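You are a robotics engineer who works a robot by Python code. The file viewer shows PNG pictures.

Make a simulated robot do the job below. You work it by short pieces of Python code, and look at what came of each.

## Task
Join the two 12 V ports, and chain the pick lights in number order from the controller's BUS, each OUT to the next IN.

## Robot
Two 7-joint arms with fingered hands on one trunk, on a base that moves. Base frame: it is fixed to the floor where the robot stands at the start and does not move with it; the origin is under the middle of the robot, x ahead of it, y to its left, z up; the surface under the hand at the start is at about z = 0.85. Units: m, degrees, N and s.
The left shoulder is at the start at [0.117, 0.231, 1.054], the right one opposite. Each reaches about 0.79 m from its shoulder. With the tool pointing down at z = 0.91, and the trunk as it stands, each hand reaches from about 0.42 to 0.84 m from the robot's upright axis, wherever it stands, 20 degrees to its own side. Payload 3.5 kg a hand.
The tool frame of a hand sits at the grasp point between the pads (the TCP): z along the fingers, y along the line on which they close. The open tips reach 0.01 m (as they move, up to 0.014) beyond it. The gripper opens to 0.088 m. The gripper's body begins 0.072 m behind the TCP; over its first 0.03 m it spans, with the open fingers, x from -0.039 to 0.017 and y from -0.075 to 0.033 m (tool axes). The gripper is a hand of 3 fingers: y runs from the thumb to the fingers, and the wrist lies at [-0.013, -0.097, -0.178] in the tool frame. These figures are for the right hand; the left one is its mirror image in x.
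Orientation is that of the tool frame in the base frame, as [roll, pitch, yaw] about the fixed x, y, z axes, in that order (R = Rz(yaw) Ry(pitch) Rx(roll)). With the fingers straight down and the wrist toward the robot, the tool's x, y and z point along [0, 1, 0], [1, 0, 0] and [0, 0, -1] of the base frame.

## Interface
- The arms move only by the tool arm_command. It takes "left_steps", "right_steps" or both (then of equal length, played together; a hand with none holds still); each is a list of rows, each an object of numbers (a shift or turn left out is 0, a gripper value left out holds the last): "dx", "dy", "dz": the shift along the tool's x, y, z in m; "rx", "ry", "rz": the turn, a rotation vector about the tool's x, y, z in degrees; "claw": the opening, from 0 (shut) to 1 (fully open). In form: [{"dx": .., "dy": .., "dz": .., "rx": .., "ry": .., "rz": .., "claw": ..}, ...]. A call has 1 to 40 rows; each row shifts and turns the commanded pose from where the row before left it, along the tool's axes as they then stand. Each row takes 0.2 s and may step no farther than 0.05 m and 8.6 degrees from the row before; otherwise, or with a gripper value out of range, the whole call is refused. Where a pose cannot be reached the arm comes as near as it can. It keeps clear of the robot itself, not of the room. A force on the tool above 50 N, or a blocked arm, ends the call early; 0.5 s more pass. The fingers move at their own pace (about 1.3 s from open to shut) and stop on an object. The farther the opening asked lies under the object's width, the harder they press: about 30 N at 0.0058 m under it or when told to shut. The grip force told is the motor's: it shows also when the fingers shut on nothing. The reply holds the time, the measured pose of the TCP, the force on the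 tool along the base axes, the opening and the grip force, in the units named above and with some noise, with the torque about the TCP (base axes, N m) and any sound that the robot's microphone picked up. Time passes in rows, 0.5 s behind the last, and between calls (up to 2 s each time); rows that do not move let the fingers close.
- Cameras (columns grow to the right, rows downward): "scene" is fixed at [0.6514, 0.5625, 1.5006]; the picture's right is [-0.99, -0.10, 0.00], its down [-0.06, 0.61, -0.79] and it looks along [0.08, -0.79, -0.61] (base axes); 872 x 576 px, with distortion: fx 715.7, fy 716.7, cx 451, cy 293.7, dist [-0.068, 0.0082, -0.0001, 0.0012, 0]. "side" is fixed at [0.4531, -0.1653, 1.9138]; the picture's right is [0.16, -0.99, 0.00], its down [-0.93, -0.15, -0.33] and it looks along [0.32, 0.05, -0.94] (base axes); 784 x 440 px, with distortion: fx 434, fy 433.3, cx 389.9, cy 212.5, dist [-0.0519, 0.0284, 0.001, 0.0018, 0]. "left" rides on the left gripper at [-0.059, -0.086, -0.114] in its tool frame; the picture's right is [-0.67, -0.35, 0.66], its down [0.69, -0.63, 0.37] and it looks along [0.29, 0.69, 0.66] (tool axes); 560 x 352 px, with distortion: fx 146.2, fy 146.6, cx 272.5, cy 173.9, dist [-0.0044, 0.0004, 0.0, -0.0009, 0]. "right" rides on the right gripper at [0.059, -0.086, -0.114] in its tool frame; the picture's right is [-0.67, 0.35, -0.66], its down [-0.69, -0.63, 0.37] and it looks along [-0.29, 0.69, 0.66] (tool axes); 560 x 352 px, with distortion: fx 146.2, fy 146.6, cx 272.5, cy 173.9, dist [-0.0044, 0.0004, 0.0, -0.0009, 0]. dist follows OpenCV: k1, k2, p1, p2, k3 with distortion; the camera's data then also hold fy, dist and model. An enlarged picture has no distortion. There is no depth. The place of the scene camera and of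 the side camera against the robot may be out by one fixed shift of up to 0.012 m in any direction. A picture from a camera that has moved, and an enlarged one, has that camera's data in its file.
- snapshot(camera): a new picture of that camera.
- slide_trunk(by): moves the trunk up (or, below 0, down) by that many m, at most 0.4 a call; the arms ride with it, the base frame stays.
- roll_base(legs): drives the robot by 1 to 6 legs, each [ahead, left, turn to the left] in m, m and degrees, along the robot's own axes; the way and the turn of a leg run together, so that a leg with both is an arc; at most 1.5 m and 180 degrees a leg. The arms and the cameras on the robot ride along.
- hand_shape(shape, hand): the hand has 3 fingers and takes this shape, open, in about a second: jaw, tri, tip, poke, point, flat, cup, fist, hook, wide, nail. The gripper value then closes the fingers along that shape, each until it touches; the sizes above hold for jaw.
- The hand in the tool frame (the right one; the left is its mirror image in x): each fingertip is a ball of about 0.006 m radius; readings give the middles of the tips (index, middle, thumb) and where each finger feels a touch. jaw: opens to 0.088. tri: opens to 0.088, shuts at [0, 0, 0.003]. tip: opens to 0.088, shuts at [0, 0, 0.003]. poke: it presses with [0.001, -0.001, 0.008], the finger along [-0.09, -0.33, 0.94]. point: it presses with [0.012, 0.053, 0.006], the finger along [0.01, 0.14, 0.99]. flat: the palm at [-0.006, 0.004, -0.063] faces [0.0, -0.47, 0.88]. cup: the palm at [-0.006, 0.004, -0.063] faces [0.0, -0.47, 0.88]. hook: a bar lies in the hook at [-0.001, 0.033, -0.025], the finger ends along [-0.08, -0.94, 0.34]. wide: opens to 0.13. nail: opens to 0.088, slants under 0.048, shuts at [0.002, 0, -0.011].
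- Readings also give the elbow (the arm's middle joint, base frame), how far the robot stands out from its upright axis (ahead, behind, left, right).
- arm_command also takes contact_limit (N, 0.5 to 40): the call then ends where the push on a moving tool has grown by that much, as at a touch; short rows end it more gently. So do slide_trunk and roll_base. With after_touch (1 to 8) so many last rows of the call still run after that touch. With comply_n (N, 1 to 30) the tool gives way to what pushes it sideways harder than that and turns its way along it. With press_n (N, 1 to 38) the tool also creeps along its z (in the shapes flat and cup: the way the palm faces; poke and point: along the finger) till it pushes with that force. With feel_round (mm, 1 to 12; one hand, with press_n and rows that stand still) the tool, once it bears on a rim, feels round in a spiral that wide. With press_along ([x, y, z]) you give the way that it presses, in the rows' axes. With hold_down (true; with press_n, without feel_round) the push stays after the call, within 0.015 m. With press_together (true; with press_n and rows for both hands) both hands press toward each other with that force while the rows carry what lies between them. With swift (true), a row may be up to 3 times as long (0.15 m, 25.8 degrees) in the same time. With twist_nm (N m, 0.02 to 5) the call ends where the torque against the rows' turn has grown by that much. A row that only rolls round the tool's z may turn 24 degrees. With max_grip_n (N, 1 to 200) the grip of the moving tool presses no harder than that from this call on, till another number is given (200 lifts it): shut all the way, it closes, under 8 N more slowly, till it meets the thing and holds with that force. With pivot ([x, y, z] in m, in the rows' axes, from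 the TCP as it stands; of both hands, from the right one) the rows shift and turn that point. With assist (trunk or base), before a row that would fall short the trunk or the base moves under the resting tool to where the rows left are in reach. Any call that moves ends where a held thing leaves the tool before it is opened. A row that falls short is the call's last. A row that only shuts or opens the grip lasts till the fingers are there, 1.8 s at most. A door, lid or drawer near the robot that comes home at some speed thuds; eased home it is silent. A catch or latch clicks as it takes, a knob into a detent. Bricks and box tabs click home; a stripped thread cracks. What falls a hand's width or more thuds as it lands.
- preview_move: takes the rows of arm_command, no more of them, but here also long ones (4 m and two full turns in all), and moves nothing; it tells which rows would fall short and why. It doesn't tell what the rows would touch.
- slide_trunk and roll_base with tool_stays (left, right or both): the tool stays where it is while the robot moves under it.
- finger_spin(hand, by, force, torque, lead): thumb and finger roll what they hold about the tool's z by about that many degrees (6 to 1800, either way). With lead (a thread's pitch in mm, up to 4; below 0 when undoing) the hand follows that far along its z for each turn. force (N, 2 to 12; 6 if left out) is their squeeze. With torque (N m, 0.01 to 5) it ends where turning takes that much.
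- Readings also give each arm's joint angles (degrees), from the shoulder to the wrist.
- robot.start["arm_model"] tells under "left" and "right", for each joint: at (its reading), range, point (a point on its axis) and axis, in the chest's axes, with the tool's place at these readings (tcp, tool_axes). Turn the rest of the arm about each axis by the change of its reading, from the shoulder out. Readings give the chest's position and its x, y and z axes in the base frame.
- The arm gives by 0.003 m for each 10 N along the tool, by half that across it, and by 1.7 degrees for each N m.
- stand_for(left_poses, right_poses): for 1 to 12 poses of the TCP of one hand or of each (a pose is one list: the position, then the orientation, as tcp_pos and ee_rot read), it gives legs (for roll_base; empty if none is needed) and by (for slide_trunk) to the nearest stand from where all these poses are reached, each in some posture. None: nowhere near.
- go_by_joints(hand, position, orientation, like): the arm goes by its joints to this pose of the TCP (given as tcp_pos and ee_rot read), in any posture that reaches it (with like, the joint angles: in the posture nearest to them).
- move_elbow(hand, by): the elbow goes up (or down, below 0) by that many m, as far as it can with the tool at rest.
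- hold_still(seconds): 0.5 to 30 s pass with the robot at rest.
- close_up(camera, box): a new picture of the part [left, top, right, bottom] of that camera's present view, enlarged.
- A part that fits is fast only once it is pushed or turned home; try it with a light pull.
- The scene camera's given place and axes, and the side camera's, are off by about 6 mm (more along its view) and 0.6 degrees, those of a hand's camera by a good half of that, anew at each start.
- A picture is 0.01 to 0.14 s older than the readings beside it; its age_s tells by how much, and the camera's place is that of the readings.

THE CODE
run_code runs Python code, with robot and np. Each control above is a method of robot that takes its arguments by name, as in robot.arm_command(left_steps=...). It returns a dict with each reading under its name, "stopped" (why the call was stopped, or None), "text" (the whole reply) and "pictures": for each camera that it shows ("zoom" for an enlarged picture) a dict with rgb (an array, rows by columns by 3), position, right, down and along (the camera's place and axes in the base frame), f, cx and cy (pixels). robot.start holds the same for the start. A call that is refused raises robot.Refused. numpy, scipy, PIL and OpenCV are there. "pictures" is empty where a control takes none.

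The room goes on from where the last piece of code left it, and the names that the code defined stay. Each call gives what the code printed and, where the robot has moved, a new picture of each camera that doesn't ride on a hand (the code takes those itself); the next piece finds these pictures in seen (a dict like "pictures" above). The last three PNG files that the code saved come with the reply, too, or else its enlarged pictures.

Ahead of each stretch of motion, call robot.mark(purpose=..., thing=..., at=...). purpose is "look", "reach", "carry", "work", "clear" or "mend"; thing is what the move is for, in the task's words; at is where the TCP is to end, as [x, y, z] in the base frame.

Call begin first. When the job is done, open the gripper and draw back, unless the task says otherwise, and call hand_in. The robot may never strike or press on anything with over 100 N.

Request:
begin()

```text
The code runs in /workdir/runs/start0.
time_s: 0.0
left_tcp_pos: [0.5422, 0.1853, 1.1819]
left_ee_rot: [-179.9, 0.0, 90.0]
left_wrist_force: [-0.5, 0.5, 0.2]
left_ft_torque: [0.02, 0.01, -0.03]
left_opening: 0.0878
left_finger_force: 0.1
left_shape: jaw
left_fingertips: [[-0.0051, 0.0497, 0.002], [0.0089, 0.0497, 0.0028], [0.0005, -0.0502, 0.0013]]
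left_joint angles: [129.0, 69.4, -60.6, 92.1, 133.3, -125.8, 96.4]
left_elbow: [0.3174, 0.4024, 1.2043]
right_tcp_pos: [0.4813, -0.2848, 1.1567]
right_ee_rot: [-179.9, 0.0, 89.9]
right_wrist_force: [0.2, 0.9, 0.3]
right_ft_torque: [0.02, -0.01, -0.04]
right_opening: 0.0875
right_finger_force: 0.0
right_shape: jaw
right_fingertips: [[0.0047, 0.0494, 0.002], [-0.0092, 0.0499, 0.0036], [0.0005, -0.0502, 0.0006]]
right_joint angles: [132.8, 93.8, -69.4, 108.0, -119.5, 115.4, -172.5]
right_elbow: [0.221, -0.4833, 1.1857]
trunk travel left (down, up): [-0.125, 0.33]
robot x, y, heading: [-0.0007, -0.0037, 0.2]
stands out: [0.607, 0.238, 0.473, 0.551]
chest position: [0.0595, -0.0001, 1.0383]
chest axes: [[0.9585, 0.0001, -0.2852], [0.0, 1.0, 0.0004], [0.2852, -0.0004, 0.9585]]
at 0 s; pictures: scene, side
```

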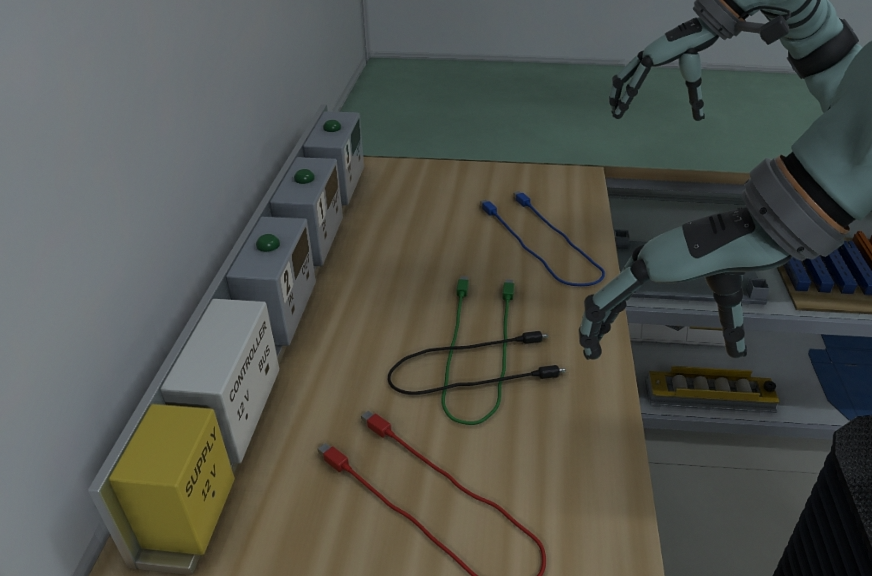

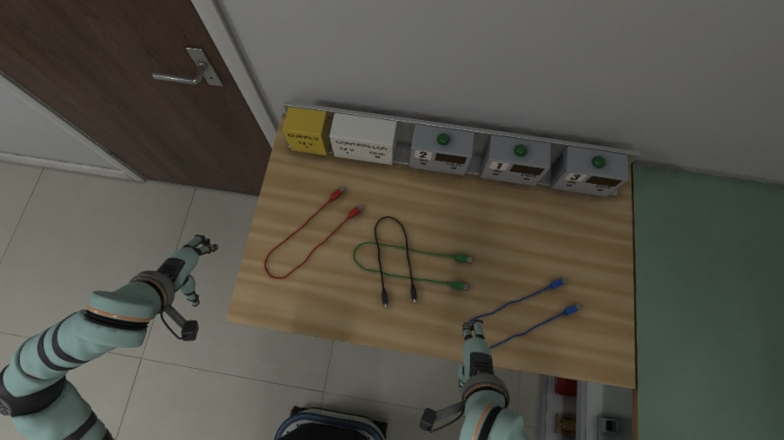

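```python
import numpy as np, cv2
from PIL import Image
print(robot.start.keys())
print(robot.start["arm_model"])
for k,v in robot.start["pictures"].items():
    print(k,{a:(b if a!='rgb' else b.shape) for a,b in v.items()})
def cu(cam,box,name):
    r=robot.close_up(camera=cam,box=box)
    p=r["pictures"]["zoom"]
    Image.fromarray(p["rgb"]).save(name)
    print(name,{a:(b if a!='rgb' else b.shape) for a,b in p.items()})
    return p
z1=cu("side",[275,95,405,175],"z1.png")
z2=cu("side",[400,110,530,190],"z2.png")
z3=cu("side",[510,125,640,205],"z3.png")
```

```text
dict_keys(['stopped', 'text', 'time_s', 'left_tcp_pos', 'left_ee_rot', 'left_wrist_force', 'left_ft_torque', 'left_opening', 'left_finger_force', 'left_shape', 'left_fingertips', 'left_joint angles', 'left_elbow', 'right_tcp_pos', 'right_ee_rot', 'right_wrist_force', 'right_ft_torque', 'right_opening', 'right_finger_force', 'right_shape', 'right_fingertips', 'right_joint angles', 'right_elbow', 'trunk travel left (down, up)', 'robot x, y, heading', 'stands out', 'chest position', 'chest axes', 'pictures', 'arm_model'])
{'left': {'at': [129.0, 69.37, -60.62, 92.13, 133.26, -125.76, 96.41], 'range': [[-66.0, 170.0], [-23.0, 147.0], [-147.0, 147.0], [2.0, 144.0], [-164.0, 164.0], [-164.0, 164.0], [-172.0, 172.0]], 'point': [[0.0356, 0.1734, 0.0003], [0.051, 0.2312, 0.0313], [0.0938, 0.2891, 0.0858], [0.2003, 0.4025, 0.2311], [0.233, 0.3494, 0.3039], [0.273, 0.1989, 0.4203], [0.3174, 0.1989, 0.3877]], 'axis': [[0.0011, -0.9555, -0.2951], [-0.6324, -0.2293, 0.74], [-0.4742, -0.6408, -0.6038], [0.8516, -0.1597, -0.4993], [-0.2058, 0.7742, -0.5986], [-0.9123, 0.0958, -0.3981], [-0.8063, 0.0001, 0.5915]], 'slides': [False, False, False, False, False, False, False], 'tcp': [0.417, 0.1861, 0.2779], 'tool_axes': [[-0.0005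, 1.0, -0.001], [0.9577, 0.0008, 0.2879], [0.2879, -0.0008, -0.9577]]}, 'right': {'at': [132.84, 93.8, -69.43, 107.97, -119.48, 115.39, -172.46], 'range': [[-66.0, 170.0], [-23.0, 147.0], [-147.0, 147.0], [2.0, 144.0], [-164.0, 164.0], [-164.0, 164.0], [-172.0, 172.0]], 'point': [[0.0356, -0.1726, 0.0004], [0.0501, -0.2301, 0.0324], [0.0653, -0.3098, 0.0721], [0.113, -0.4824, 0.187], [0.1537, -0.437, 0.261], [0.2224, -0.2978, 0.3781], [0.2667, -0.2978, 0.3455]], 'axis': [[-0.0013, -0.9552, 0.2959], [0.6827, -0.2171, -0.6977], [0.168, -0.8827, 0.439], [-0.889, 0.0567, 0.4544], [0.3534, 0.7161, 0.602], [0.3361, 0.8584, -0.3875], [0.8061, 0.0, -0.5917]], 'slides': [False, False, False, False, False, False, False], 'tcp': [0.3663, -0.2851, 0.2356], 'tool_axes': [[0.0002, 1.0, 0.0001], [0.9577, -0.0002, 0.2877], [0.2877, 0.0001, -0.9577]]}}
scene {'position': array([0.6514, 0.5625, 1.5006]), 'right': array([-0.9949, -0.1007,  0.    ]), 'down': array([-0.0614,  0.6071, -0.7923]), 'along': array([ 0.0798, -0.7882, -0.6102]), 'f': 715.7, 'cx': 451.0, 'cy': 293.7, 'fy': 716.7, 'dist': array([-0.068 ,  0.0082, -0.0001,  0.0012,  0.    ]), 'model': 'radial', 'age_s': 0.051, 'rgb': (576, 872, 3)}
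right {'position': array([ 0.3975, -0.2269,  1.2702]), 'right': array([ 0.3488, -0.67  ,  0.6553]), 'down': array([-0.6302, -0.6852, -0.3652]), 'along': array([ 0.6937, -0.2856, -0.6613]), 'f': 146.2, 'cx': 272.5, 'cy': 173.9, 'fy': 146.6, 'dist': array([-0.0044,  0.0004,  0.    , -0.0009,  0.    ]), 'model': 'radial', 'age_s': 0.022, 'rgb': (352, 560, 3)}
left {'position': array([0.4575, 0.1259, 1.2972]), 'right': array([-0.3489, -0.671 , -0.6542]), 'down': array([-0.6311,  0.6842, -0.3653]), 'along': array([ 0.6928,  0.2854, -0.6622]), 'f': 146.2, 'cx': 272.5, 'cy': 173.9, 'fy': 146.6, 'dist': array([-0.0044,  0.0004,  0.    , -0.0009,  0.    ]), 'model': 'radial', 'age_s': 0.054, 'rgb': (352, 560, 3)}
side {'position': array([ 0.4531, -0.1653,  1.9138]), 'right': array([ 0.1624, -0.9867,  0.    ]), 'down': array([-0.9317, -0.1534, -0.3292]), 'along': array([ 0.3248,  0.0535, -0.9443]), 'f': 434.0, 'cx': 389.9, 'cy': 212.5, 'fy': 433.3, 'dist': array([-0.0519,  0.0284,  0.001 ,  0.0018,  0.    ]), 'model': 'radial', 'age_s': 0.048, 'rgb': (440, 784, 3)}
z1.png {'position': array([ 0.4531, -0.1653,  1.9138]), 'right': array([ 0.1624, -0.9867,  0.    ]), 'down': array([-0.9317, -0.1534, -0.3292]), 'along': array([ 0.3248,  0.0535, -0.9443]), 'f': 2369.3, 'cx': 667.3, 'cy': 648.5, 'age_s': 0.048, 'rgb': (443, 784, 3)}
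z2.png {'position': array([ 0.4531, -0.1653,  1.9138]), 'right': array([ 0.1624, -0.9867,  0.    ]), 'down': array([-0.9317, -0.1534, -0.3292]), 'along': array([ 0.3248,  0.0535, -0.9443]), 'f': 2379.3, 'cx': -22.3, 'cy': 566.9, 'age_s': 0.048, 'rgb': (443, 784, 3)}
z3.png {'position': array([ 0.4531, -0.1653,  1.9138]), 'right': array([ 0.1624, -0.9867,  0.    ]), 'down': array([-0.9317, -0.1534, -0.3292]), 'along': array([ 0.3248,  0.0535, -0.9443]), 'f': 2361.8, 'cx': -625.3, 'cy': 484.7, 'age_s': 0.048, 'rgb': (443, 784, 3)}
at 0 s; pictures: z1.png, z2.png, z3.png
```

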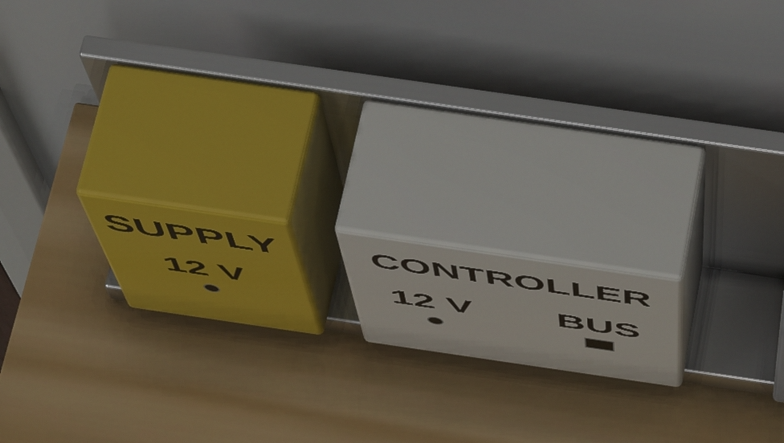

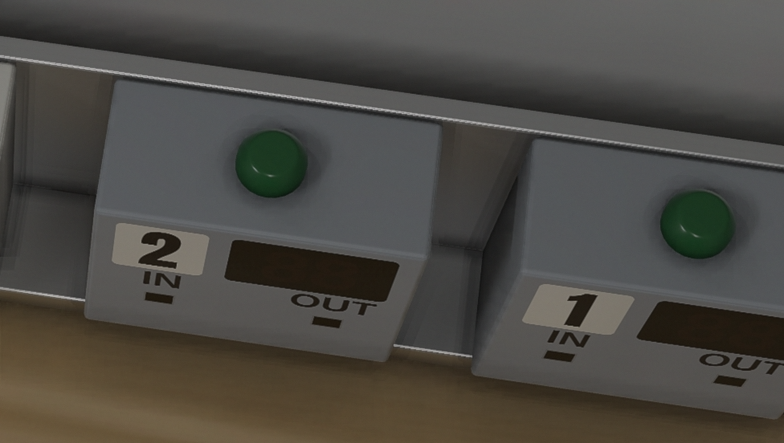

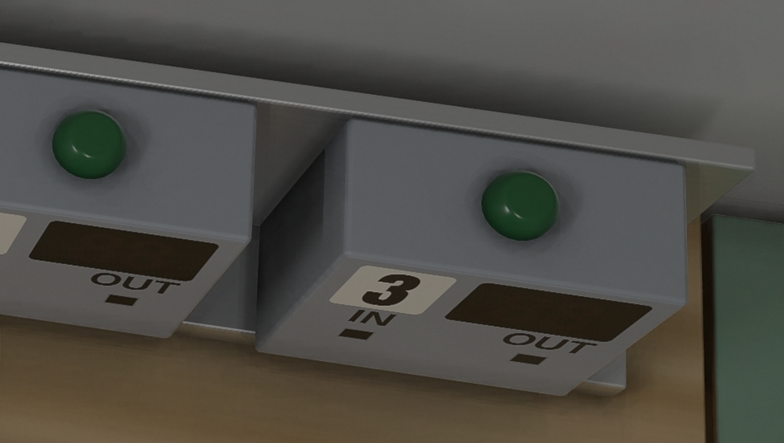

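```python
z4=cu("scene",[300,400,410,480],"z4.png")
z5=cu("scene",[440,265,590,390],"z5.png")
z6=cu("scene",[465,180,555,230],"z6.png")
```

```text
z4.png {'position': array([0.6514, 0.5625, 1.5006]), 'right': array([-0.9949, -0.1007,  0.    ]), 'down': array([-0.0614,  0.6071, -0.7923]), 'along': array([ 0.0798, -0.7882, -0.6102]), 'f': 5087.4, 'cx': 1123.6, 'cy': -756.4, 'age_s': 0.051, 'rgb': (577, 872, 3)}
z5.png {'position': array([0.6514, 0.5625, 1.5006]), 'right': array([-0.9949, -0.1007,  0.    ]), 'down': array([-0.0614,  0.6071, -0.7923]), 'along': array([ 0.0798, -0.7882, -0.6102]), 'f': 3299.7, 'cx': 140.0, 'cy': 132.1, 'age_s': 0.051, 'rgb': (577, 872, 3)}
z6.png {'position': array([0.6514, 0.5625, 1.5006]), 'right': array([-0.9949, -0.1007,  0.    ]), 'down': array([-0.0614,  0.6071, -0.7923]), 'along': array([ 0.0798, -0.7882, -0.6102]), 'f': 6917.4, 'cx': -135.4, 'cy': 1146.2, 'age_s': 0.051, 'rgb': (577, 872, 3)}
at 0 s; pictures: z4.png, z5.png, z6.png
```

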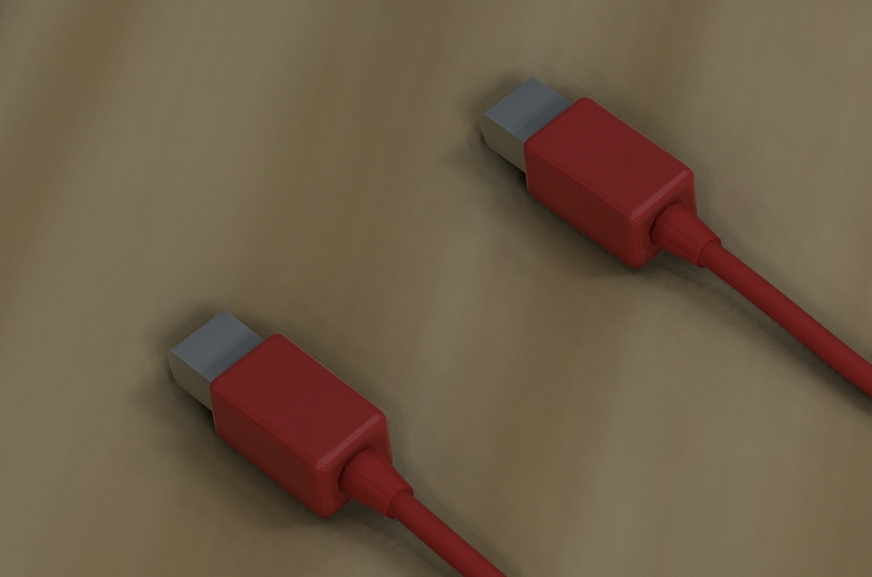

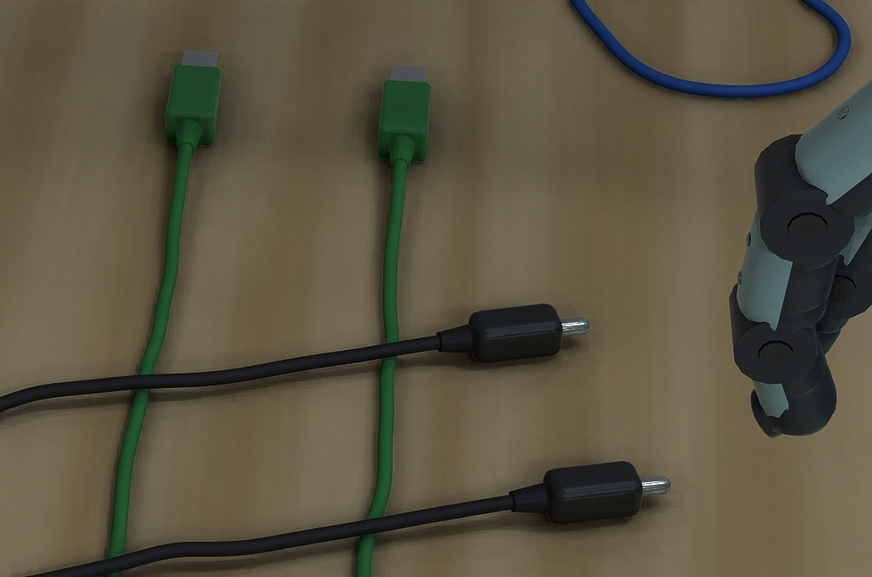

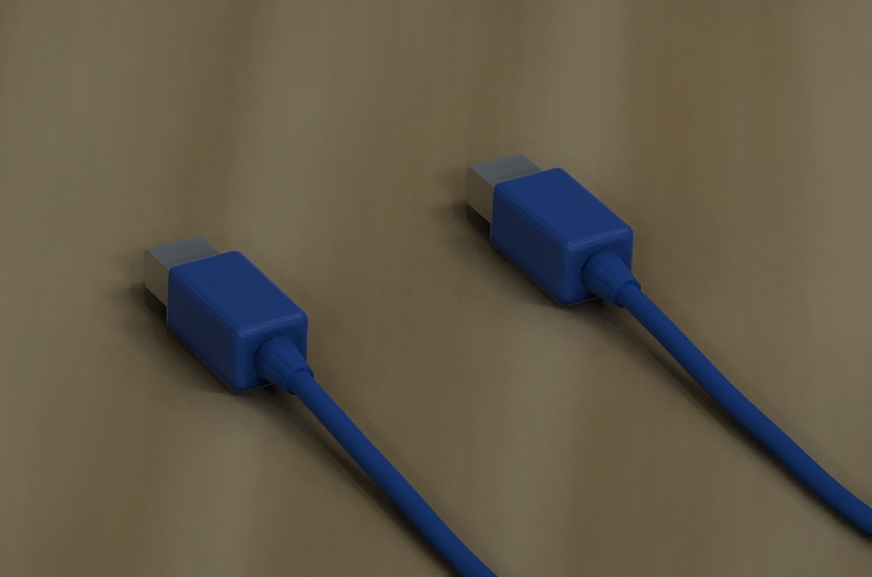

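```python
for c in ("left","right"):
    r=robot.snapshot(camera=c)
    p=r["pictures"][c]
    Image.fromarray(p["rgb"]).resize((1120,704),Image.LANCZOS).save(f"h_{c}.png")
z7=cu("side",[250,170,480,320],"z7.png")
```

```text
z7.png {'position': array([ 0.4531, -0.1653,  1.9138]), 'right': array([ 0.1624, -0.9867,  0.    ]), 'down': array([-0.9317, -0.1534, -0.3292]), 'along': array([ 0.3248,  0.0535, -0.9443]), 'f': 1270.1, 'cx': 466.4, 'cy': 125.6, 'age_s': 0.048, 'rgb': (443, 784, 3)}
at 0 s; pictures: h_left.png, h_right.png, z7.png
```

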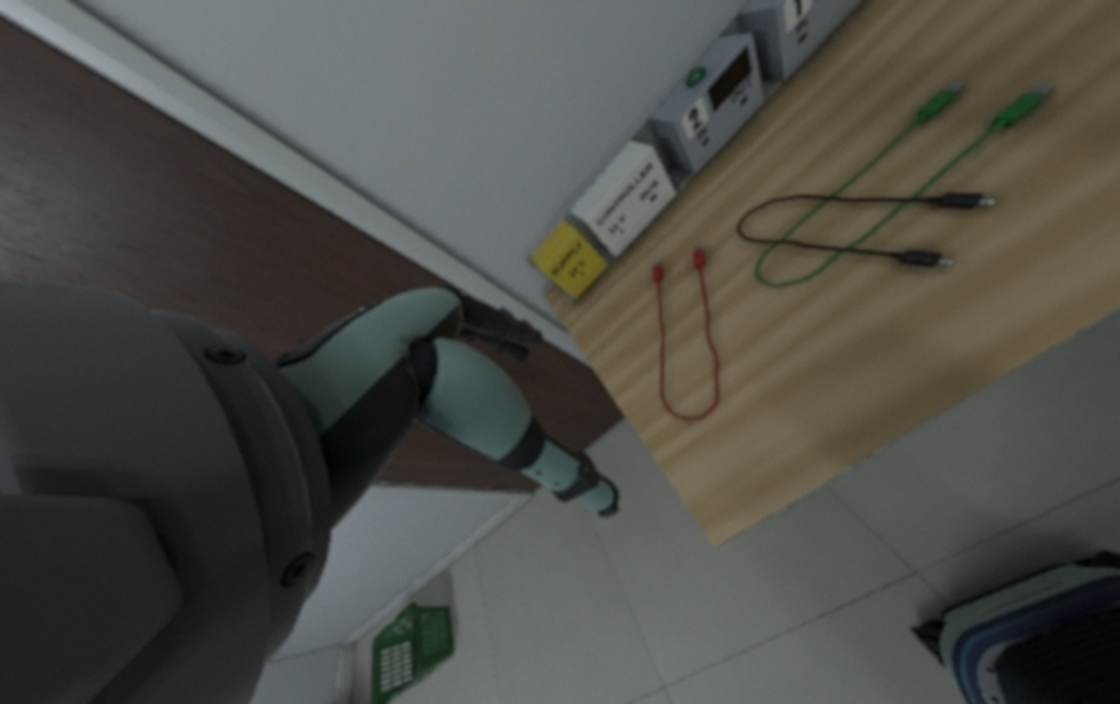

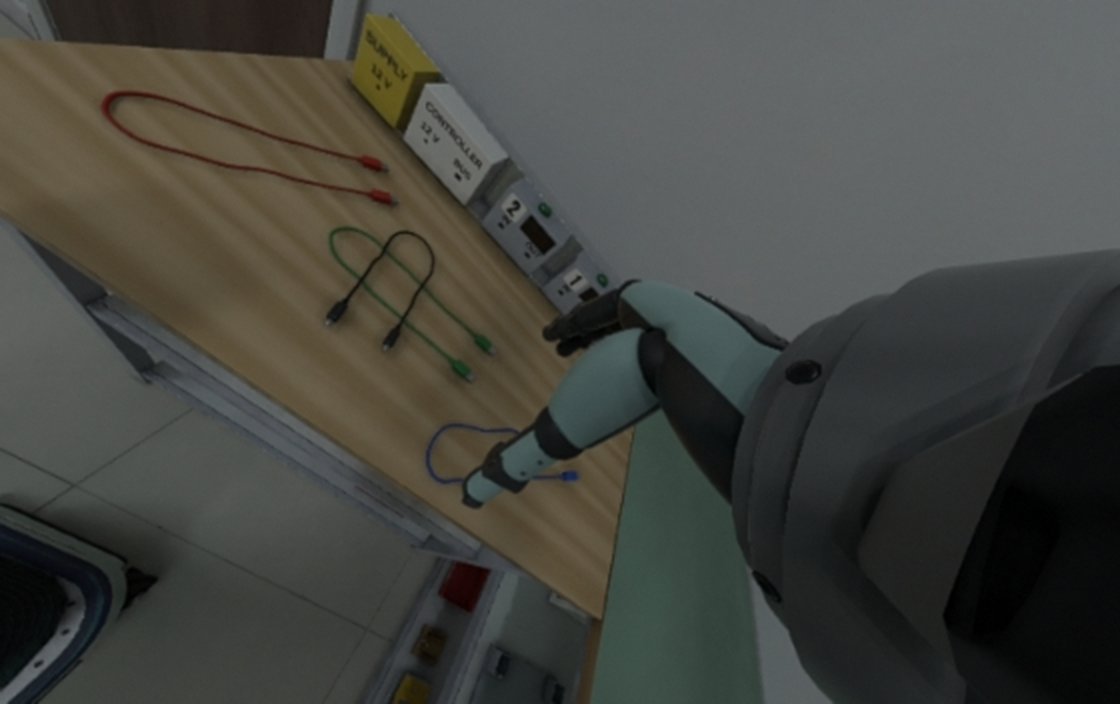

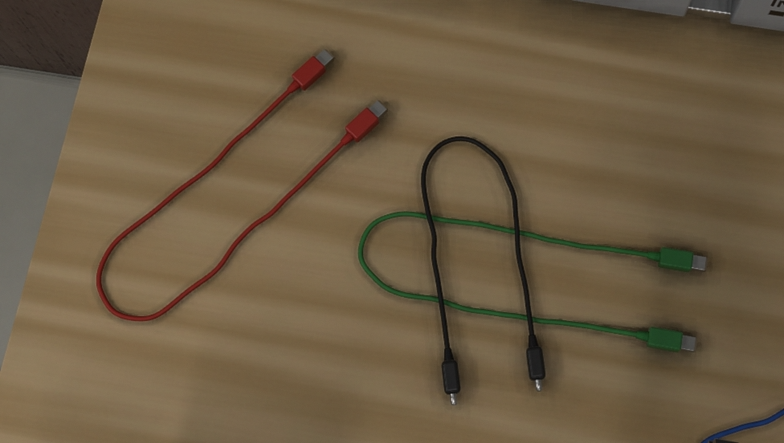

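```python
from scipy.spatial.transform import Rotation as Rot
from PIL import ImageDraw
np.set_printoptions(precision=4,suppress=True,linewidth=150)
def ray(p,u,v):
    fy=p.get('fy',p['f'])
    if 'dist' in p and p.get('dist') is not None:
        K=np.array([[p['f'],0,p['cx']],[0,fy,p['cy']],[0,0,1]])
        x,y=cv2.undistortPoints(np.array([[[u,v]]],float),K,np.array(p['dist'],float))[0,0]
    else:
        x=(u-p['cx'])/p['f']; y=(v-p['cy'])/fy
    d=p['right']*x+p['down']*y+p['along']
    return np.array(p['position'],float),d/np.linalg.norm(d)
def proj(p,X):
    X=np.atleast_2d(np.array(X,float))-p['position']
    c=np.stack([X@p['right'],X@p['down'],X@p['along']],1)
    fy=p.get('fy',p['f'])
    x=c[:,0]/c[:,2]; y=c[:,1]/c[:,2]
    if 'dist' in p and p.get('dist') is not None:
        k1,k2,p1,p2,k3=p['dist']; r2=x*x+y*y; rad=1+k1*r2+k2*r2**2+k3*r2**3
        x,y=x*rad+2*p1*x*y+p2*(r2+2*x*x), y*rad+p1*(r2+2*y*y)+2*p2*x*y
    return np.stack([p['f']*x+p['cx'],fy*y+p['cy']],1)
def tri(rays):
    A=np.zeros((3,3));b=np.zeros(3)
    for o,d in rays:
        M=np.eye(3)-np.outer(d,d);A+=M;b+=M@o
    X=np.linalg.solve(A,b)
    return X,[float(np.linalg.norm(np.cross(X-o,d))) for o,d in rays]
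def onz(p,u,v,z):
    o,d=ray(p,u,v); return o+d*(z-o[2])/d[2]
def cuq(cam,box,name=None,gain=1.0):
    r=robot.close_up(camera=cam,box=[int(round(b)) for b in box])
    p=r["pictures"]["zoom"]
    if name: Image.fromarray(np.clip(p["rgb"]*gain,0,255).astype(np.uint8)).save(name)
    return p
s1=cuq("scene",[150,395,295,530],"s1.png",1.5)
s2=cuq("scene",[200,300,345,420],"s2.png",1.5)
s3=cuq("scene",[260,150,400,330],"s3.png",1.5)
```

```text
at 0 s; pictures: s1.png, s2.png, s3.png
```

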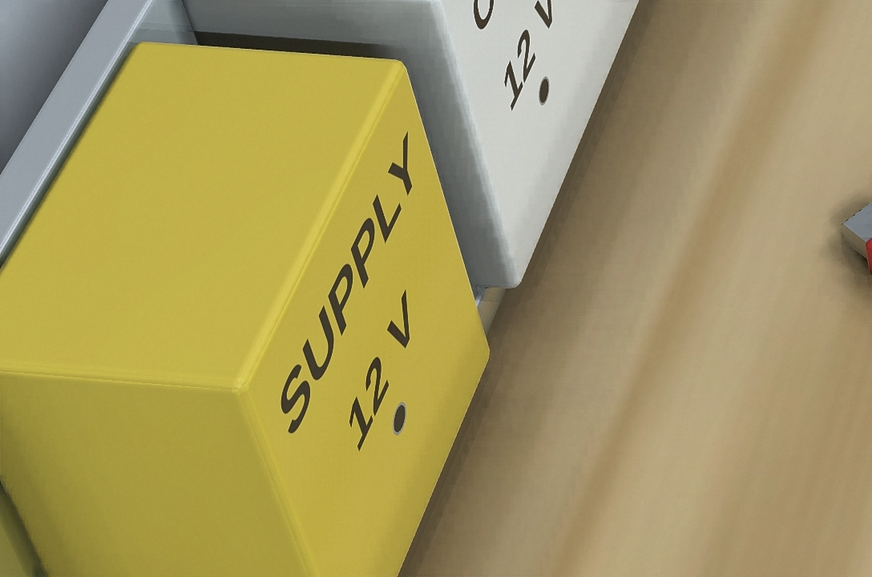

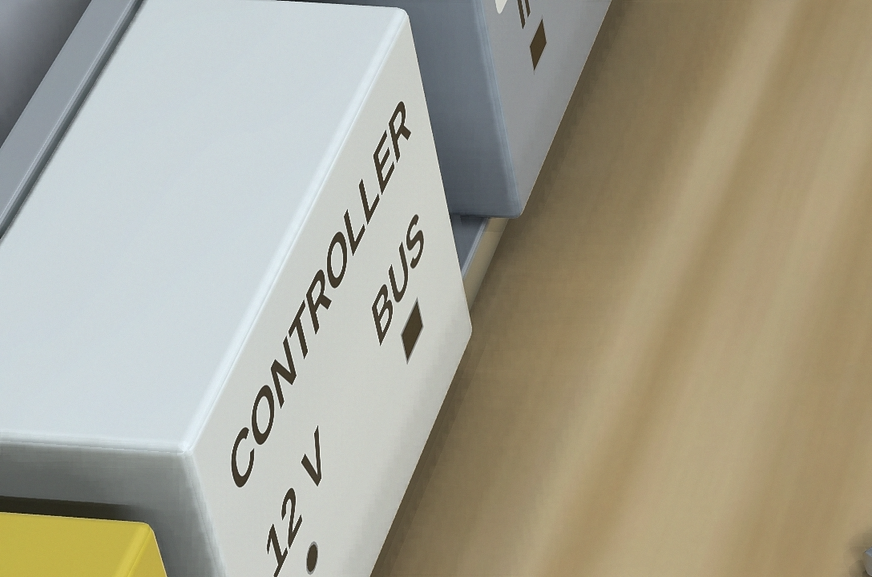

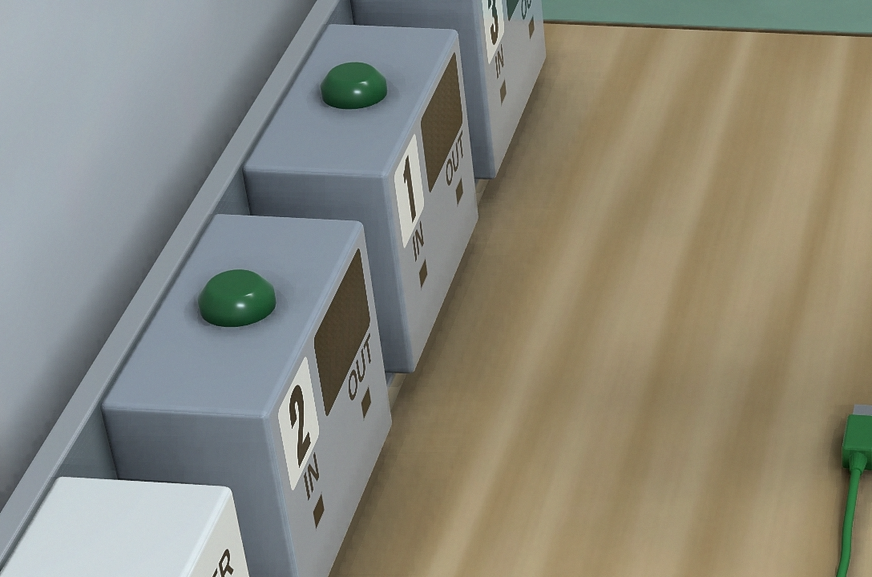

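```python
rough={
 'S12':[(z1,211,288),(s1,400,419)],
 'C12':[(z1,435,320),(s1,544,91)],
 'BUS':[(z1,599,344),(s2,412,330)],
 '2IN':[(z2,159,297),(s3,319,511)],
 '2OUT':[(z2,326,321),(s3,366,402)],
 '1IN':[(z2,559,356),(s3,423,273)],
 '1OUT':[(z2,729,381),(s3,459,191)],
 '3IN':[(z3,356,334),(s3,503,91)],
 '3OUT':[(z3,528,359),(s3,531,27)],
}
P0={}
for k,l in rough.items():
    X,e=tri([ray(*a) for a in l]); P0[k]=X; print(k,X,np.round(e,4))
# plugs
for nm,l in {'blk1':[(z7,535,361),(z5,516,330)],'blk2':[(z7,451,378),(z5,594,488)],'g1':[(z7,676,258),(z5,194,92)],'g2':[(z7,665,338),(z5,405,107)],'r1':[(z7,309,72),(z4,298,398)],'r2':[(z7,361,123),(z4,608,157)]}.items():
    X,e=tri([ray(*a) for a in l]); print(nm,X,np.round(e,4))
base={c:robot.snapshot(camera=c)["pictures"][c] for c in ("scene","side","left","right")}
for c in base:
    print(c,{k:proj(base[c],X)[0].round(0).tolist() for k,X in P0.items()})
```

```text
S12 [0.9446 0.1384 0.8945] [0.0042 0.0042]
C12 [0.9455 0.0291 0.8935] [0.0045 0.0045]
BUS [ 0.9458 -0.0504  0.8931] [0.0045 0.0045]
2IN [ 0.9467 -0.1701  0.8918] [0.0049 0.0049]
2OUT [ 0.9472 -0.2494  0.8918] [0.0049 0.0049]
1IN [ 0.9477 -0.3594  0.8905] [0.0048 0.0048]
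1OUT [ 0.9481 -0.439   0.8899] [0.0048 0.0048]
3IN [ 0.9488 -0.5491  0.8892] [0.005 0.005]
3OUT [ 0.9494 -0.6292  0.8883] [0.0051 0.0051]
blk1 [ 0.6189 -0.1943  0.8499] [0.0045 0.0045]
blk2 [ 0.5949 -0.1278  0.8497] [0.0033 0.0033]
g1 [ 0.7249 -0.3006  0.8519] [0.0042 0.0042]
g2 [ 0.6556 -0.2989  0.8521] [0.004 0.004]
r1 [0.8411 0.0423 0.8541] [0.0036 0.0036]
r2 [ 0.8007 -0.0128  0.855 ] [0.0037 0.0037]
scene {'S12': [210.0, 493.0], 'C12': [243.0, 415.0], 'BUS': [264.0, 368.0], '2IN': [290.0, 308.0], '2OUT': [305.0, 274.0], '1IN': [323.0, 234.0], '1OUT': [334.0, 208.0], '3IN': [348.0, 177.0], '3OUT': [357.0, 157.0]}
side {'S12': [306.0, 148.0], 'C12': [347.0, 154.0], 'BUS': [377.0, 159.0], '2IN': [423.0, 165.0], '2OUT': [453.0, 170.0], '1IN': [495.0, 176.0], '1OUT': [526.0, 181.0], '3IN': [569.0, 187.0], '3OUT': [600.0, 192.0]}
left {'S12': [293.0, 137.0], 'C12': [313.0, 116.0], 'BUS': [328.0, 100.0], '2IN': [354.0, 73.0], '2OUT': [373.0, 52.0], '1IN': [402.0, 22.0], '1OUT': [425.0, -3.0], '3IN': [461.0, -42.0], '3OUT': [491.0, -73.0]}
right {'S12': [189.0, 46.0], 'C12': [213.0, 73.0], 'BUS': [229.0, 91.0], '2IN': [250.0, 115.0], '2OUT': [263.0, 130.0], '1IN': [279.0, 148.0], '1OUT': [290.0, 161.0], '3IN': [304.0, 176.0], '3OUT': [314.0, 187.0]}
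at 0 s; pictures: none, as the robot has not moved
```

```python
def zoom_at(cam,X,half=None,p=None):
    p=p or robot.snapshot(camera=cam)["pictures"][cam]
    h,w=p['rgb'].shape[:2]
    u,v=proj(p,X)[0]
    hw=half or w/12; hh=hw*h/w
    u=np.clip(u,hw,w-hw); v=np.clip(v,hh,h-hh)
    return cuq(cam,[u-hw,v-hh,u+hw,v+hh])
def crop(p,u,v,r=40,s=3,gain=1.5):
    im=Image.fromarray(np.clip(p['rgb']*gain,0,255).astype(np.uint8))
    u=int(round(u));v=int(round(v))
    return im.crop((u-r,v-r,u+r,v+r)).resize((2*r*s,2*r*s),Image.BICUBIC)
ZP={}
sheet=Image.new('RGB',(9*160,4*160))
for i,c in enumerate(base):
    for j,(k,X) in enumerate(P0.items()):
        u,v=proj(base[c],X)[0]
        h,w=base[c]['rgb'].shape[:2]
        if not(5<u<w-5 and 5<v<h-5): continue
        z=zoom_at(c,X,p=base[c]); ZP[c,k]=z
        uu,vv=proj(z,X)[0]
        sheet.paste(crop(z,uu,vv,40,2),(j*160,i*160))
sheet.save('sheet.png')
```

```text
at 0 s; pictures: sheet.png
```

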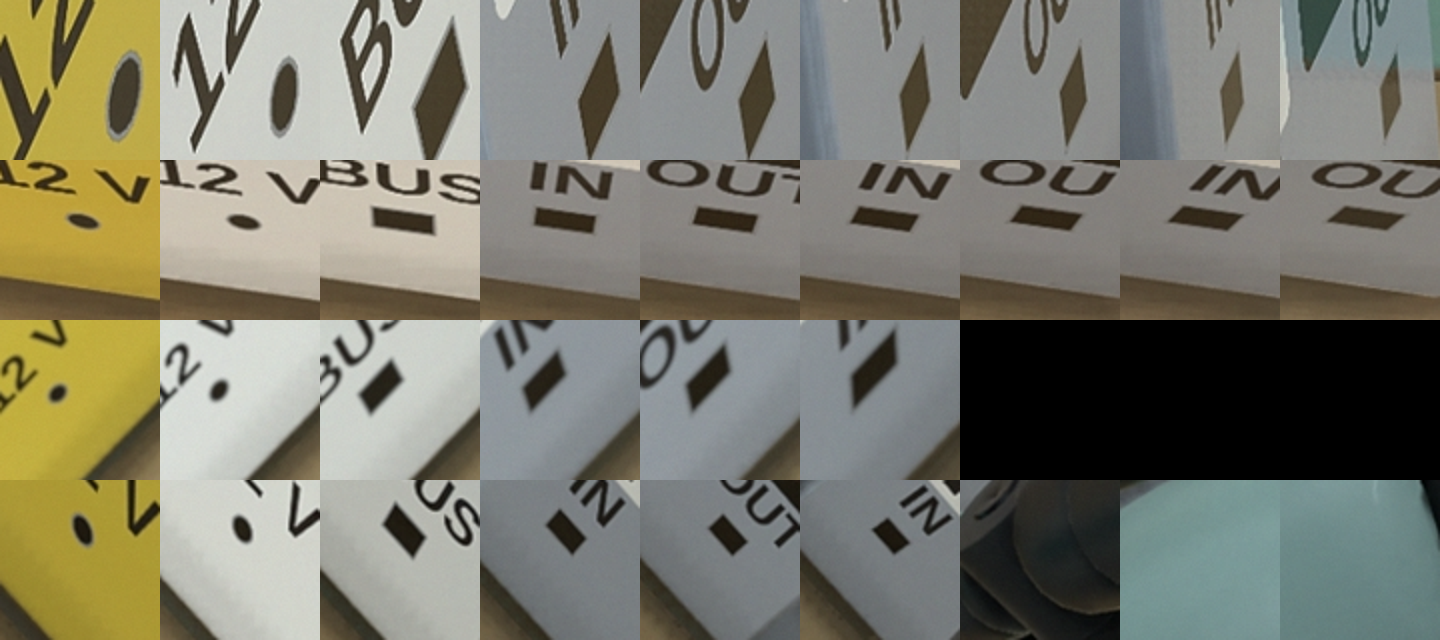

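```python
from scipy import ndimage as ndi
def blob(p,u,v,r=30,frac=0.5):
    g=p['rgb'].astype(float).sum(2)/3
    u=int(round(u));v=int(round(v))
    x0=max(u-r,0);y0=max(v-r,0)
    sub=g[y0:v+r+1,x0:u+r+1]
    gs=ndi.gaussian_filter(sub,0.7)
    c=gs[v-y0-2:v-y0+3,u-x0-2:u-x0+3].min(); bg=np.percentile(gs,70)
    m=gs<c+(bg-c)*frac
    lab,n=ndi.label(m)
    loc=gs[v-y0-2:v-y0+3,u-x0-2:u-x0+3]; iy,ix=np.unravel_index(loc.argmin(),loc.shape)
    L=lab[v-y0-2+iy,u-x0-2+ix]
    mm=lab==L
    md=ndi.binary_dilation(mm,iterations=1)
    w=np.clip((bg-gs)/(bg-c),0,1)*md
    yy,xx=np.mgrid[:sub.shape[0],:sub.shape[1]]
    return (w*xx).sum()/w.sum()+x0,(w*yy).sum()/w.sum()+y0,int(mm.sum())
seeds={'scene':[(124,96),(284,97),(440,97),(598,97),(757,97),(914,97),(1073,97),(1231,97),(1390,99)],
'side':[(84,221),(244,221),(403,221),(564,221),(724,220),(884,219),(1045,218),(1205,218),(1365,219)],
'left':[(58,393),(219,390),(380,387),(544,382),(708,378),(874,371)],
'right':[(83,529),(242,529),(404,531),(566,532),(728,535),(889,536)]}
OBS=[]
keys=list(P0)
for i,c in enumerate(base):
    for j,s in enumerate(seeds[c]):
        k=keys[j]; z=ZP[c,k]; uu,vv=proj(z,P0[k])[0]
        u=round(uu)-40+(s[0]-j*160)/2; v=round(vv)-40+(s[1]-i*160)/2
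        b=blob(z,u,v,r=36)
        print(c,k,np.round([u,v],1),np.round(b,1))
        OBS.append((c,k,z,b[0],b[1]))
def pose(r,h):
    return np.array(r[h+'_tcp_pos']),Rot.from_euler('xyz',r[h+'_ee_rot'],degrees=True).as_matrix()
st=robot.start
sheet=Image.new('RGB',(4*400,2*400))
FT={}
for i,c in enumerate(('scene','side')):
    j=0
    for h in ('left','right'):
        t,R=pose(st,h); tips=np.array(st[h+'_fingertips'])@R.T+t
        for grp in ([0,1],[2]):
            X=tips[grp].mean(0); z=zoom_at(c,X,p=base[c]); FT[c,h,grp[0]]=(z,tips)
            uu,vv=proj(z,X)[0]; uu=round(uu);vv=round(vv)
            im=crop(z,uu,vv,100,2,2.0); d=ImageDraw.Draw(im)
            for g in grp:
                a,b=(proj(z,tips[g])[0]-[uu-100,vv-100]+0.5)*2
                rr=0.006*z['f']/((tips[g]-z['position'])@z['along'])*2
                d.ellipse([a-rr,b-rr,a+rr,b+rr],outline='red')
            sheet.paste(im,(j*400,i*400)); j+=1
sheet.save('sheet.png')
```

```text
scene S12 [464. 290.] [463.7 289.5 424. ]
scene C12 [461.  294.5] [460.6 294.1 356. ]
scene BUS [460.  293.5] [459.7 293.5 982. ]
scene 2IN [459.  296.5] [459. 296. 678.]
scene 2OUT [457.5 296.5] [457.  297.4 561. ]
scene 1IN [456.  295.5] [456.  295.3 442. ]
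scene 1OUT [455.5 297.5] [455.2 296.7 369. ]
scene 3IN [453.5 296.5] [453.5 296.  302. ]
scene 3OUT [453.  297.5] [452.9 295.  269. ]
side S12 [397.  213.5] [396.1 213.2  73. ]
side C12 [394.  211.5] [393.5 211.7  80. ]
side BUS [395.5 213.5] [395.2 213.  294. ]
side 2IN [394.  211.5] [393.9 210.8 271. ]
side 2OUT [393. 214.] [393.2 213.4 274. ]
side 1IN [391.  212.5] [390.8 212.1 270. ]
side 1OUT [392.5 213. ] [392.6 212.6 280. ]
side 3IN [392.5 212. ] [392.3 211.6 279. ]
side 3OUT [392.5 213.5] [392.6 212.6 276. ]
left S12 [268.  170.5] [267.4 170.3  47. ]
left C12 [269.5 170. ] [269.  169.8  65. ]
left BUS [267.  168.5] [267. 168. 270.]
left 2IN [271. 167.] [270.6 166.2 291. ]
left 2OUT [272. 163.] [271.7 162.6 331. ]
left 1IN [275.  114.5] [274.6 113.1 400. ]
right S12 [280.5 160.5] [279.9 160.6  93. ]
right C12 [283.  160.5] [282.8 160.2  90. ]
right BUS [282.  162.5] [281.6 161.9 272. ]
right 2IN [283. 162.] [282.6 161.4 216. ]
right 2OUT [284.  163.5] [283.5 163.1 188. ]
right 1IN [283.5 162. ] [284.  161.7 163. ]
at 0 s; pictures: sheet.png
```

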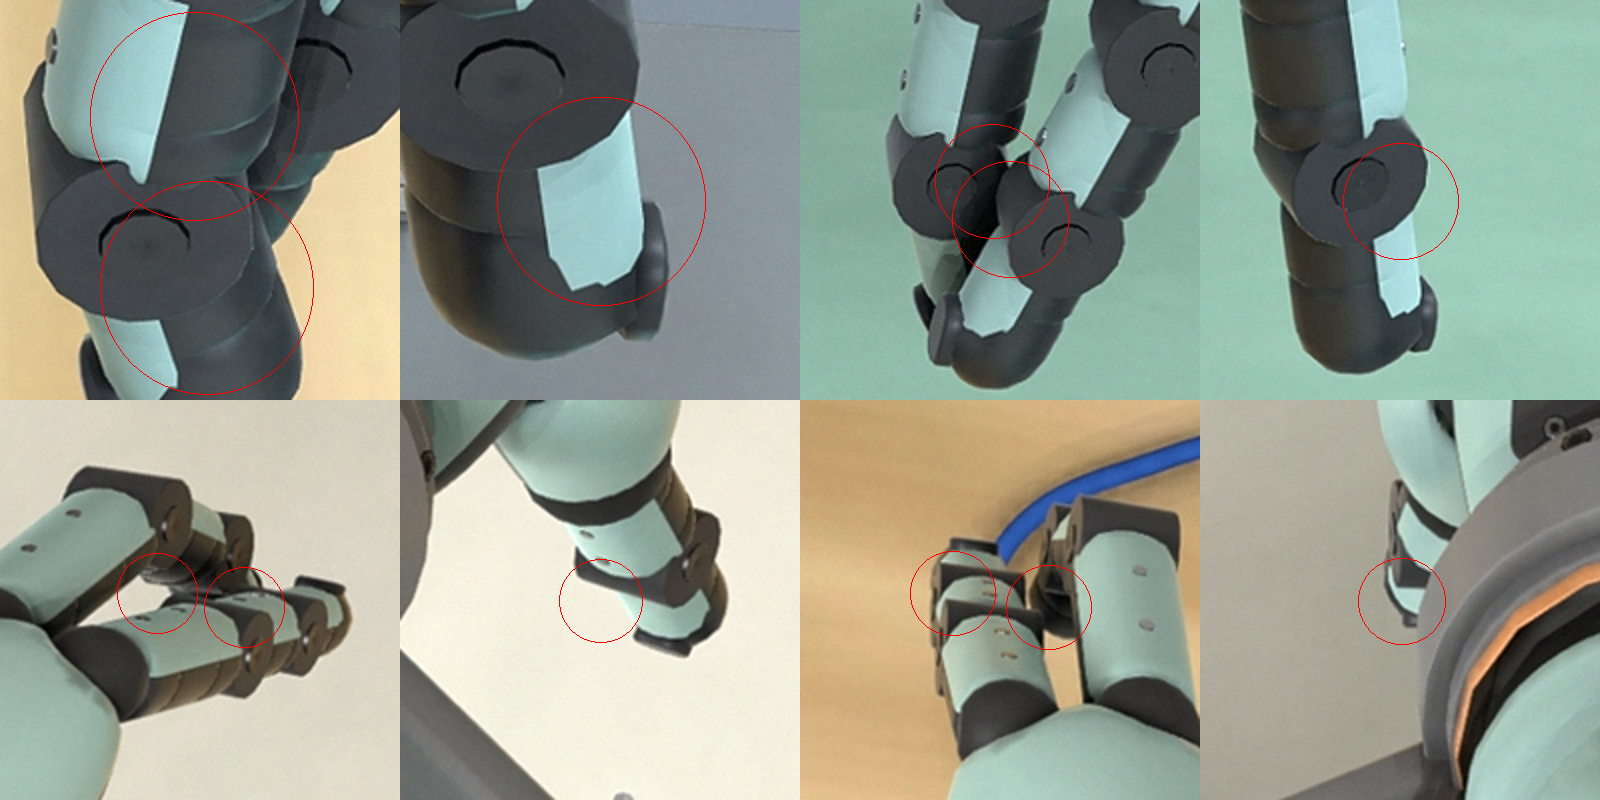

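```python
def gridcrop(p,u,v,r=100,s=2,gain=2.0,step=20):
    u=int(round(u));v=int(round(v))
    im=crop(p,u,v,r,s,gain); d=ImageDraw.Draw(im)
    for a in range((u-r)//step*step+step,u+r,step):
        x=(a-(u-r)+0.5)*s; d.line([x,0,x,8],fill='red'); d.text((x-8,9),str(a),fill='red')
    for b in range((v-r)//step*step+step,v+r,step):
        y=(b-(v-r)+0.5)*s; d.line([0,y,8,y],fill='red'); d.text((10,y-5),str(b),fill='red')
    return im
sheet=Image.new('RGB',(4*400,2*400))
offs={('scene','left',0):(0,50),('scene','left',2):(-40,25),('scene','right',0):(-10,60),('scene','right',2):(-22,55),
('side','left',0):(30,0),('side','left',2):(40,5),('side','right',0):(10,0),('side','right',2):(10,0)}
for n,(k,(z,tips)) in enumerate(FT.items()):
    X=tips[[0,1]].mean(0) if k[2]==0 else tips[2]
    uu,vv=proj(z,X)[0]+offs[k]
    print(k,proj(z,tips).round(1).tolist(),'r',0.006*z['f']/((X-z['position'])@z['along']),'crop origin',round(uu)-100,round(vv)-100)
    sheet.paste(gridcrop(z,uu,vv,100,2,2.5),((n%4)*400,(n//4)*400))
sheet.save('sheet.png')
```

```text
('scene', 'left', 0) [[428.9, 245.8], [435.0, 331.5], [1331.2, 330.4]] r 52.55669565207859 crop origin 332 238
('scene', 'left', 2) [[-448.0, 202.9], [-442.1, 286.5], [431.3, 285.4]] r 52.03448146933703 crop origin 291 210
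('scene', 'right', 0) [[436.8, 301.3], [427.8, 282.2], [927.0, 305.7]] r 28.765825175665434 crop origin 322 252
('scene', 'right', 2) [[-54.4, 288.9], [-63.3, 269.9], [431.1, 293.2]] r 28.878114368972245 crop origin 309 248
('side', 'left', 0) [[418.0, 225.0], [374.2, 218.4], [293.9, 554.1]] r 19.9616857023271 crop origin 326 122
('side', 'left', 2) [[520.2, -107.1], [476.7, -113.7], [397.0, 219.9]] r 20.76093066213416 crop origin 337 125
('side', 'right', 0) [[366.0, 217.2], [413.9, 224.2], [342.4, 593.8]] r 21.124904347394466 crop origin 300 121
('side', 'right', 2) [[412.4, -146.9], [459.2, -140.2], [389.4, 220.3]] r 21.616571147720244 crop origin 299 120
at 0 s; pictures: sheet.png
```

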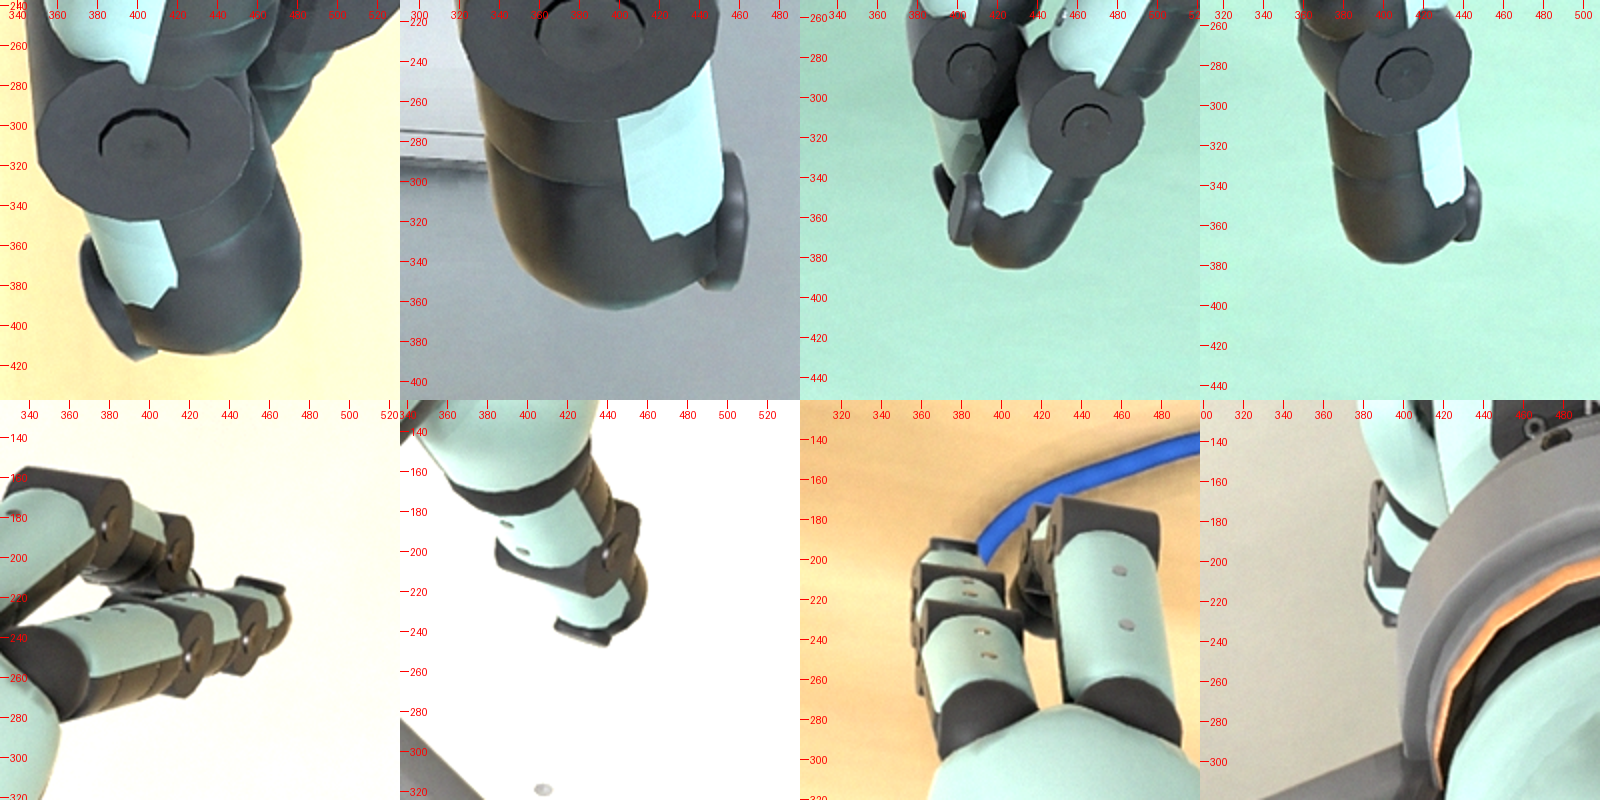

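```python
from scipy.optimize import least_squares
CAMS=['scene','side','left','right']
def corr(p,c,par):
    # par: dict cam->6 (dpos in cam axes, rotvec in cam axes), 'shift'
    M=np.stack([p['right'],p['down'],p['along']],1).astype(float)
    U,_,Vt=np.linalg.svd(M); M=U@Vt
    q=dict(p); a=par[c]
    q['position']=np.array(p['position'])+M@a[:3]+(par['shift'] if c in('scene','side') else 0)
    M2=M@Rot.from_rotvec(a[3:]).as_matrix()
    q['right'],q['down'],q['along']=M2.T
    return q
def light(p): return {k:v for k,v in p.items() if k!='rgb'}
TIPOBS=[] # cam,pic,X,outward dir,tool z,u,v,sigma(m)
def addtip(c,h,g,i,u,v,sig):
    z,tips=FT[c,h,g]; t,R=pose(st,h)
    TIPOBS.append((c,light(z),tips[i],R[:,1]*(1 if i<2 else -1),R[:,2],u,v,sig))
addtip('scene','left',0,1,428,362,.001); addtip('scene','left',2,2,394,308,.001)
addtip('scene','right',0,0,429,356,.001); addtip('scene','right',2,2,397,349,.001)
addtip('side','left',0,0,451,230,.0015); addtip('side','left',2,2,440,221,.0015)
addtip('side','right',0,0,376,213,.002); addtip('side','right',0,1,429,219,.002); addtip('side','right',2,2,402,213,.002)
OBS=[(c,k,light(z),u,v) for c,k,z,u,v in OBS]
LM={}   # extra free landmarks: name->init
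def unpack(x):
    par={c:x[6*i:6*i+6] for i,c in enumerate(CAMS)}; par['shift']=x[24:27]
    par['tipoff']=x[27:29]; x0,z0,yaw=x[29:32]; ys=x[32:41]
    P={k:np.array([x0-np.tan(yaw)*(ys[j]+0.25),ys[j],z0]) for j,k in enumerate(keys)}
    for n,k in enumerate(LM): P[k]=x[41+3*n:44+3*n]
    par['yaw']=yaw
    return par,P
def resid(x):
    par,P=unpack(x); r=[]
    for c in CAMS:
        s=1.0 if c in('scene','side') else 0.55
        r+=list(par[c][:3]/(np.array([.004,.004,.008])*s))+list(par[c][3:]/(np.radians(.45)*s))
    r+=list(par['shift']/0.006)+list(par['tipoff']/0.0015)
    for c,k,z,u,v in OBS:
        q=corr(z,c,par); d=(P[k]-q['position'])@q['along']
        sig=np.hypot(0.4,z['f']*((0.0001 if c in('scene','side') else 0.0005)+(0.0005 if k in LM else 0))/d)
        r+=list((proj(q,P[k])[0]-[u,v])/sig)
    for c,z,X,o,tz,u,v,sg in TIPOBS:
        q=corr(z,c,par); X=X+o*par['tipoff'][0]+tz*par['tipoff'][1]; d=(X-q['position'])@q['along']
        r+=list((proj(q,X)[0]-[u,v])*d/z['f']/sg)
    return np.array(r)
def solve():
    global PAR,P,sol
    x=np.r_[np.zeros(29),0.947,0.89,0,[P0[k][1] for k in keys],np.ravel([LM[k] for k in LM])]
    sol=least_squares(resid,x,x_scale=0.01)
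    PAR,P=unpack(sol.x)
    sd=np.sqrt(np.diag(np.linalg.inv(sol.jac.T@sol.jac)))
    print('chi2',2*sol.cost,len(sol.fun)-len(x))
    for c in CAMS: print(c,(PAR[c][:3]*1000).round(1),np.degrees(PAR[c][3:]).round(2))
    print('shift',PAR['shift'],'tipoff',PAR['tipoff'],'yaw',np.degrees(PAR['yaw']),'sd x z yaw y',sd[29:34])
    for k in P: print(k,P[k])
solve()
print(sol.fun[29:].round(1))
```

```text
chi2 19.21857625166993 66
scene [ -1.2  -0.8 -11.2] [0.13 0.05 0.16]
side [-0.3 -0.2 -3.8] [-0.28 -0.05  0.23]
left [-0.8  1.3  0.2] [-0.09  0.02 -0.09]
right [ 0.9  1.6 -3.5] [-0.02 -0.08  0.1 ]
shift [0.0019 0.0048 0.0074] tipoff [-0.0004  0.0007] yaw -0.03394429218373859 sd x z yaw y [0.0018 0.0022 0.0018 0.0013 0.0012]
S12 [0.947  0.1441 0.9012]
C12 [0.9469 0.0342 0.9012]
BUS [ 0.9469 -0.0456  0.9012]
2IN [ 0.9468 -0.1654  0.9012]
2OUT [ 0.9468 -0.2451  0.9012]
1IN [ 0.9467 -0.3547  0.9012]
1OUT [ 0.9466 -0.4343  0.9012]
3IN [ 0.9466 -0.5437  0.9012]
3OUT [ 0.9465 -0.6233  0.9012]
[ 0.3  0.1  0.  -0.1 -0.3  0.1 -0.1 -0.4  0.5  0.1 -0.2 -0.1 -0.5  0.  -0.   0.   0.3  0.3  0.2  0.1 -0.1 -0.1  0.1  0.2 -0.2 -0.3 -0.2  0.1 -0.1
  0.2  0.2 -0.3  0.   0.   0.1  0.3  0.2  0.1  0.1  0.  -0.2  0.1 -0.3  0.1 -0.   0.   0.2 -0.2 -0.3 -0.5  0.   0.   0.3  0.5  0.1  0.1  0.   0.3
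 -0.1 -0.2  0.5  0.3 -0.9  0.8 -0.7 -0.2  1.6 -0.8  0.2  0.6 -0.6 -0.1  0.7 -0.1 -0.1 -0.   0.6 -1. ]
at 0 s; pictures: none, as the robot has not moved
```

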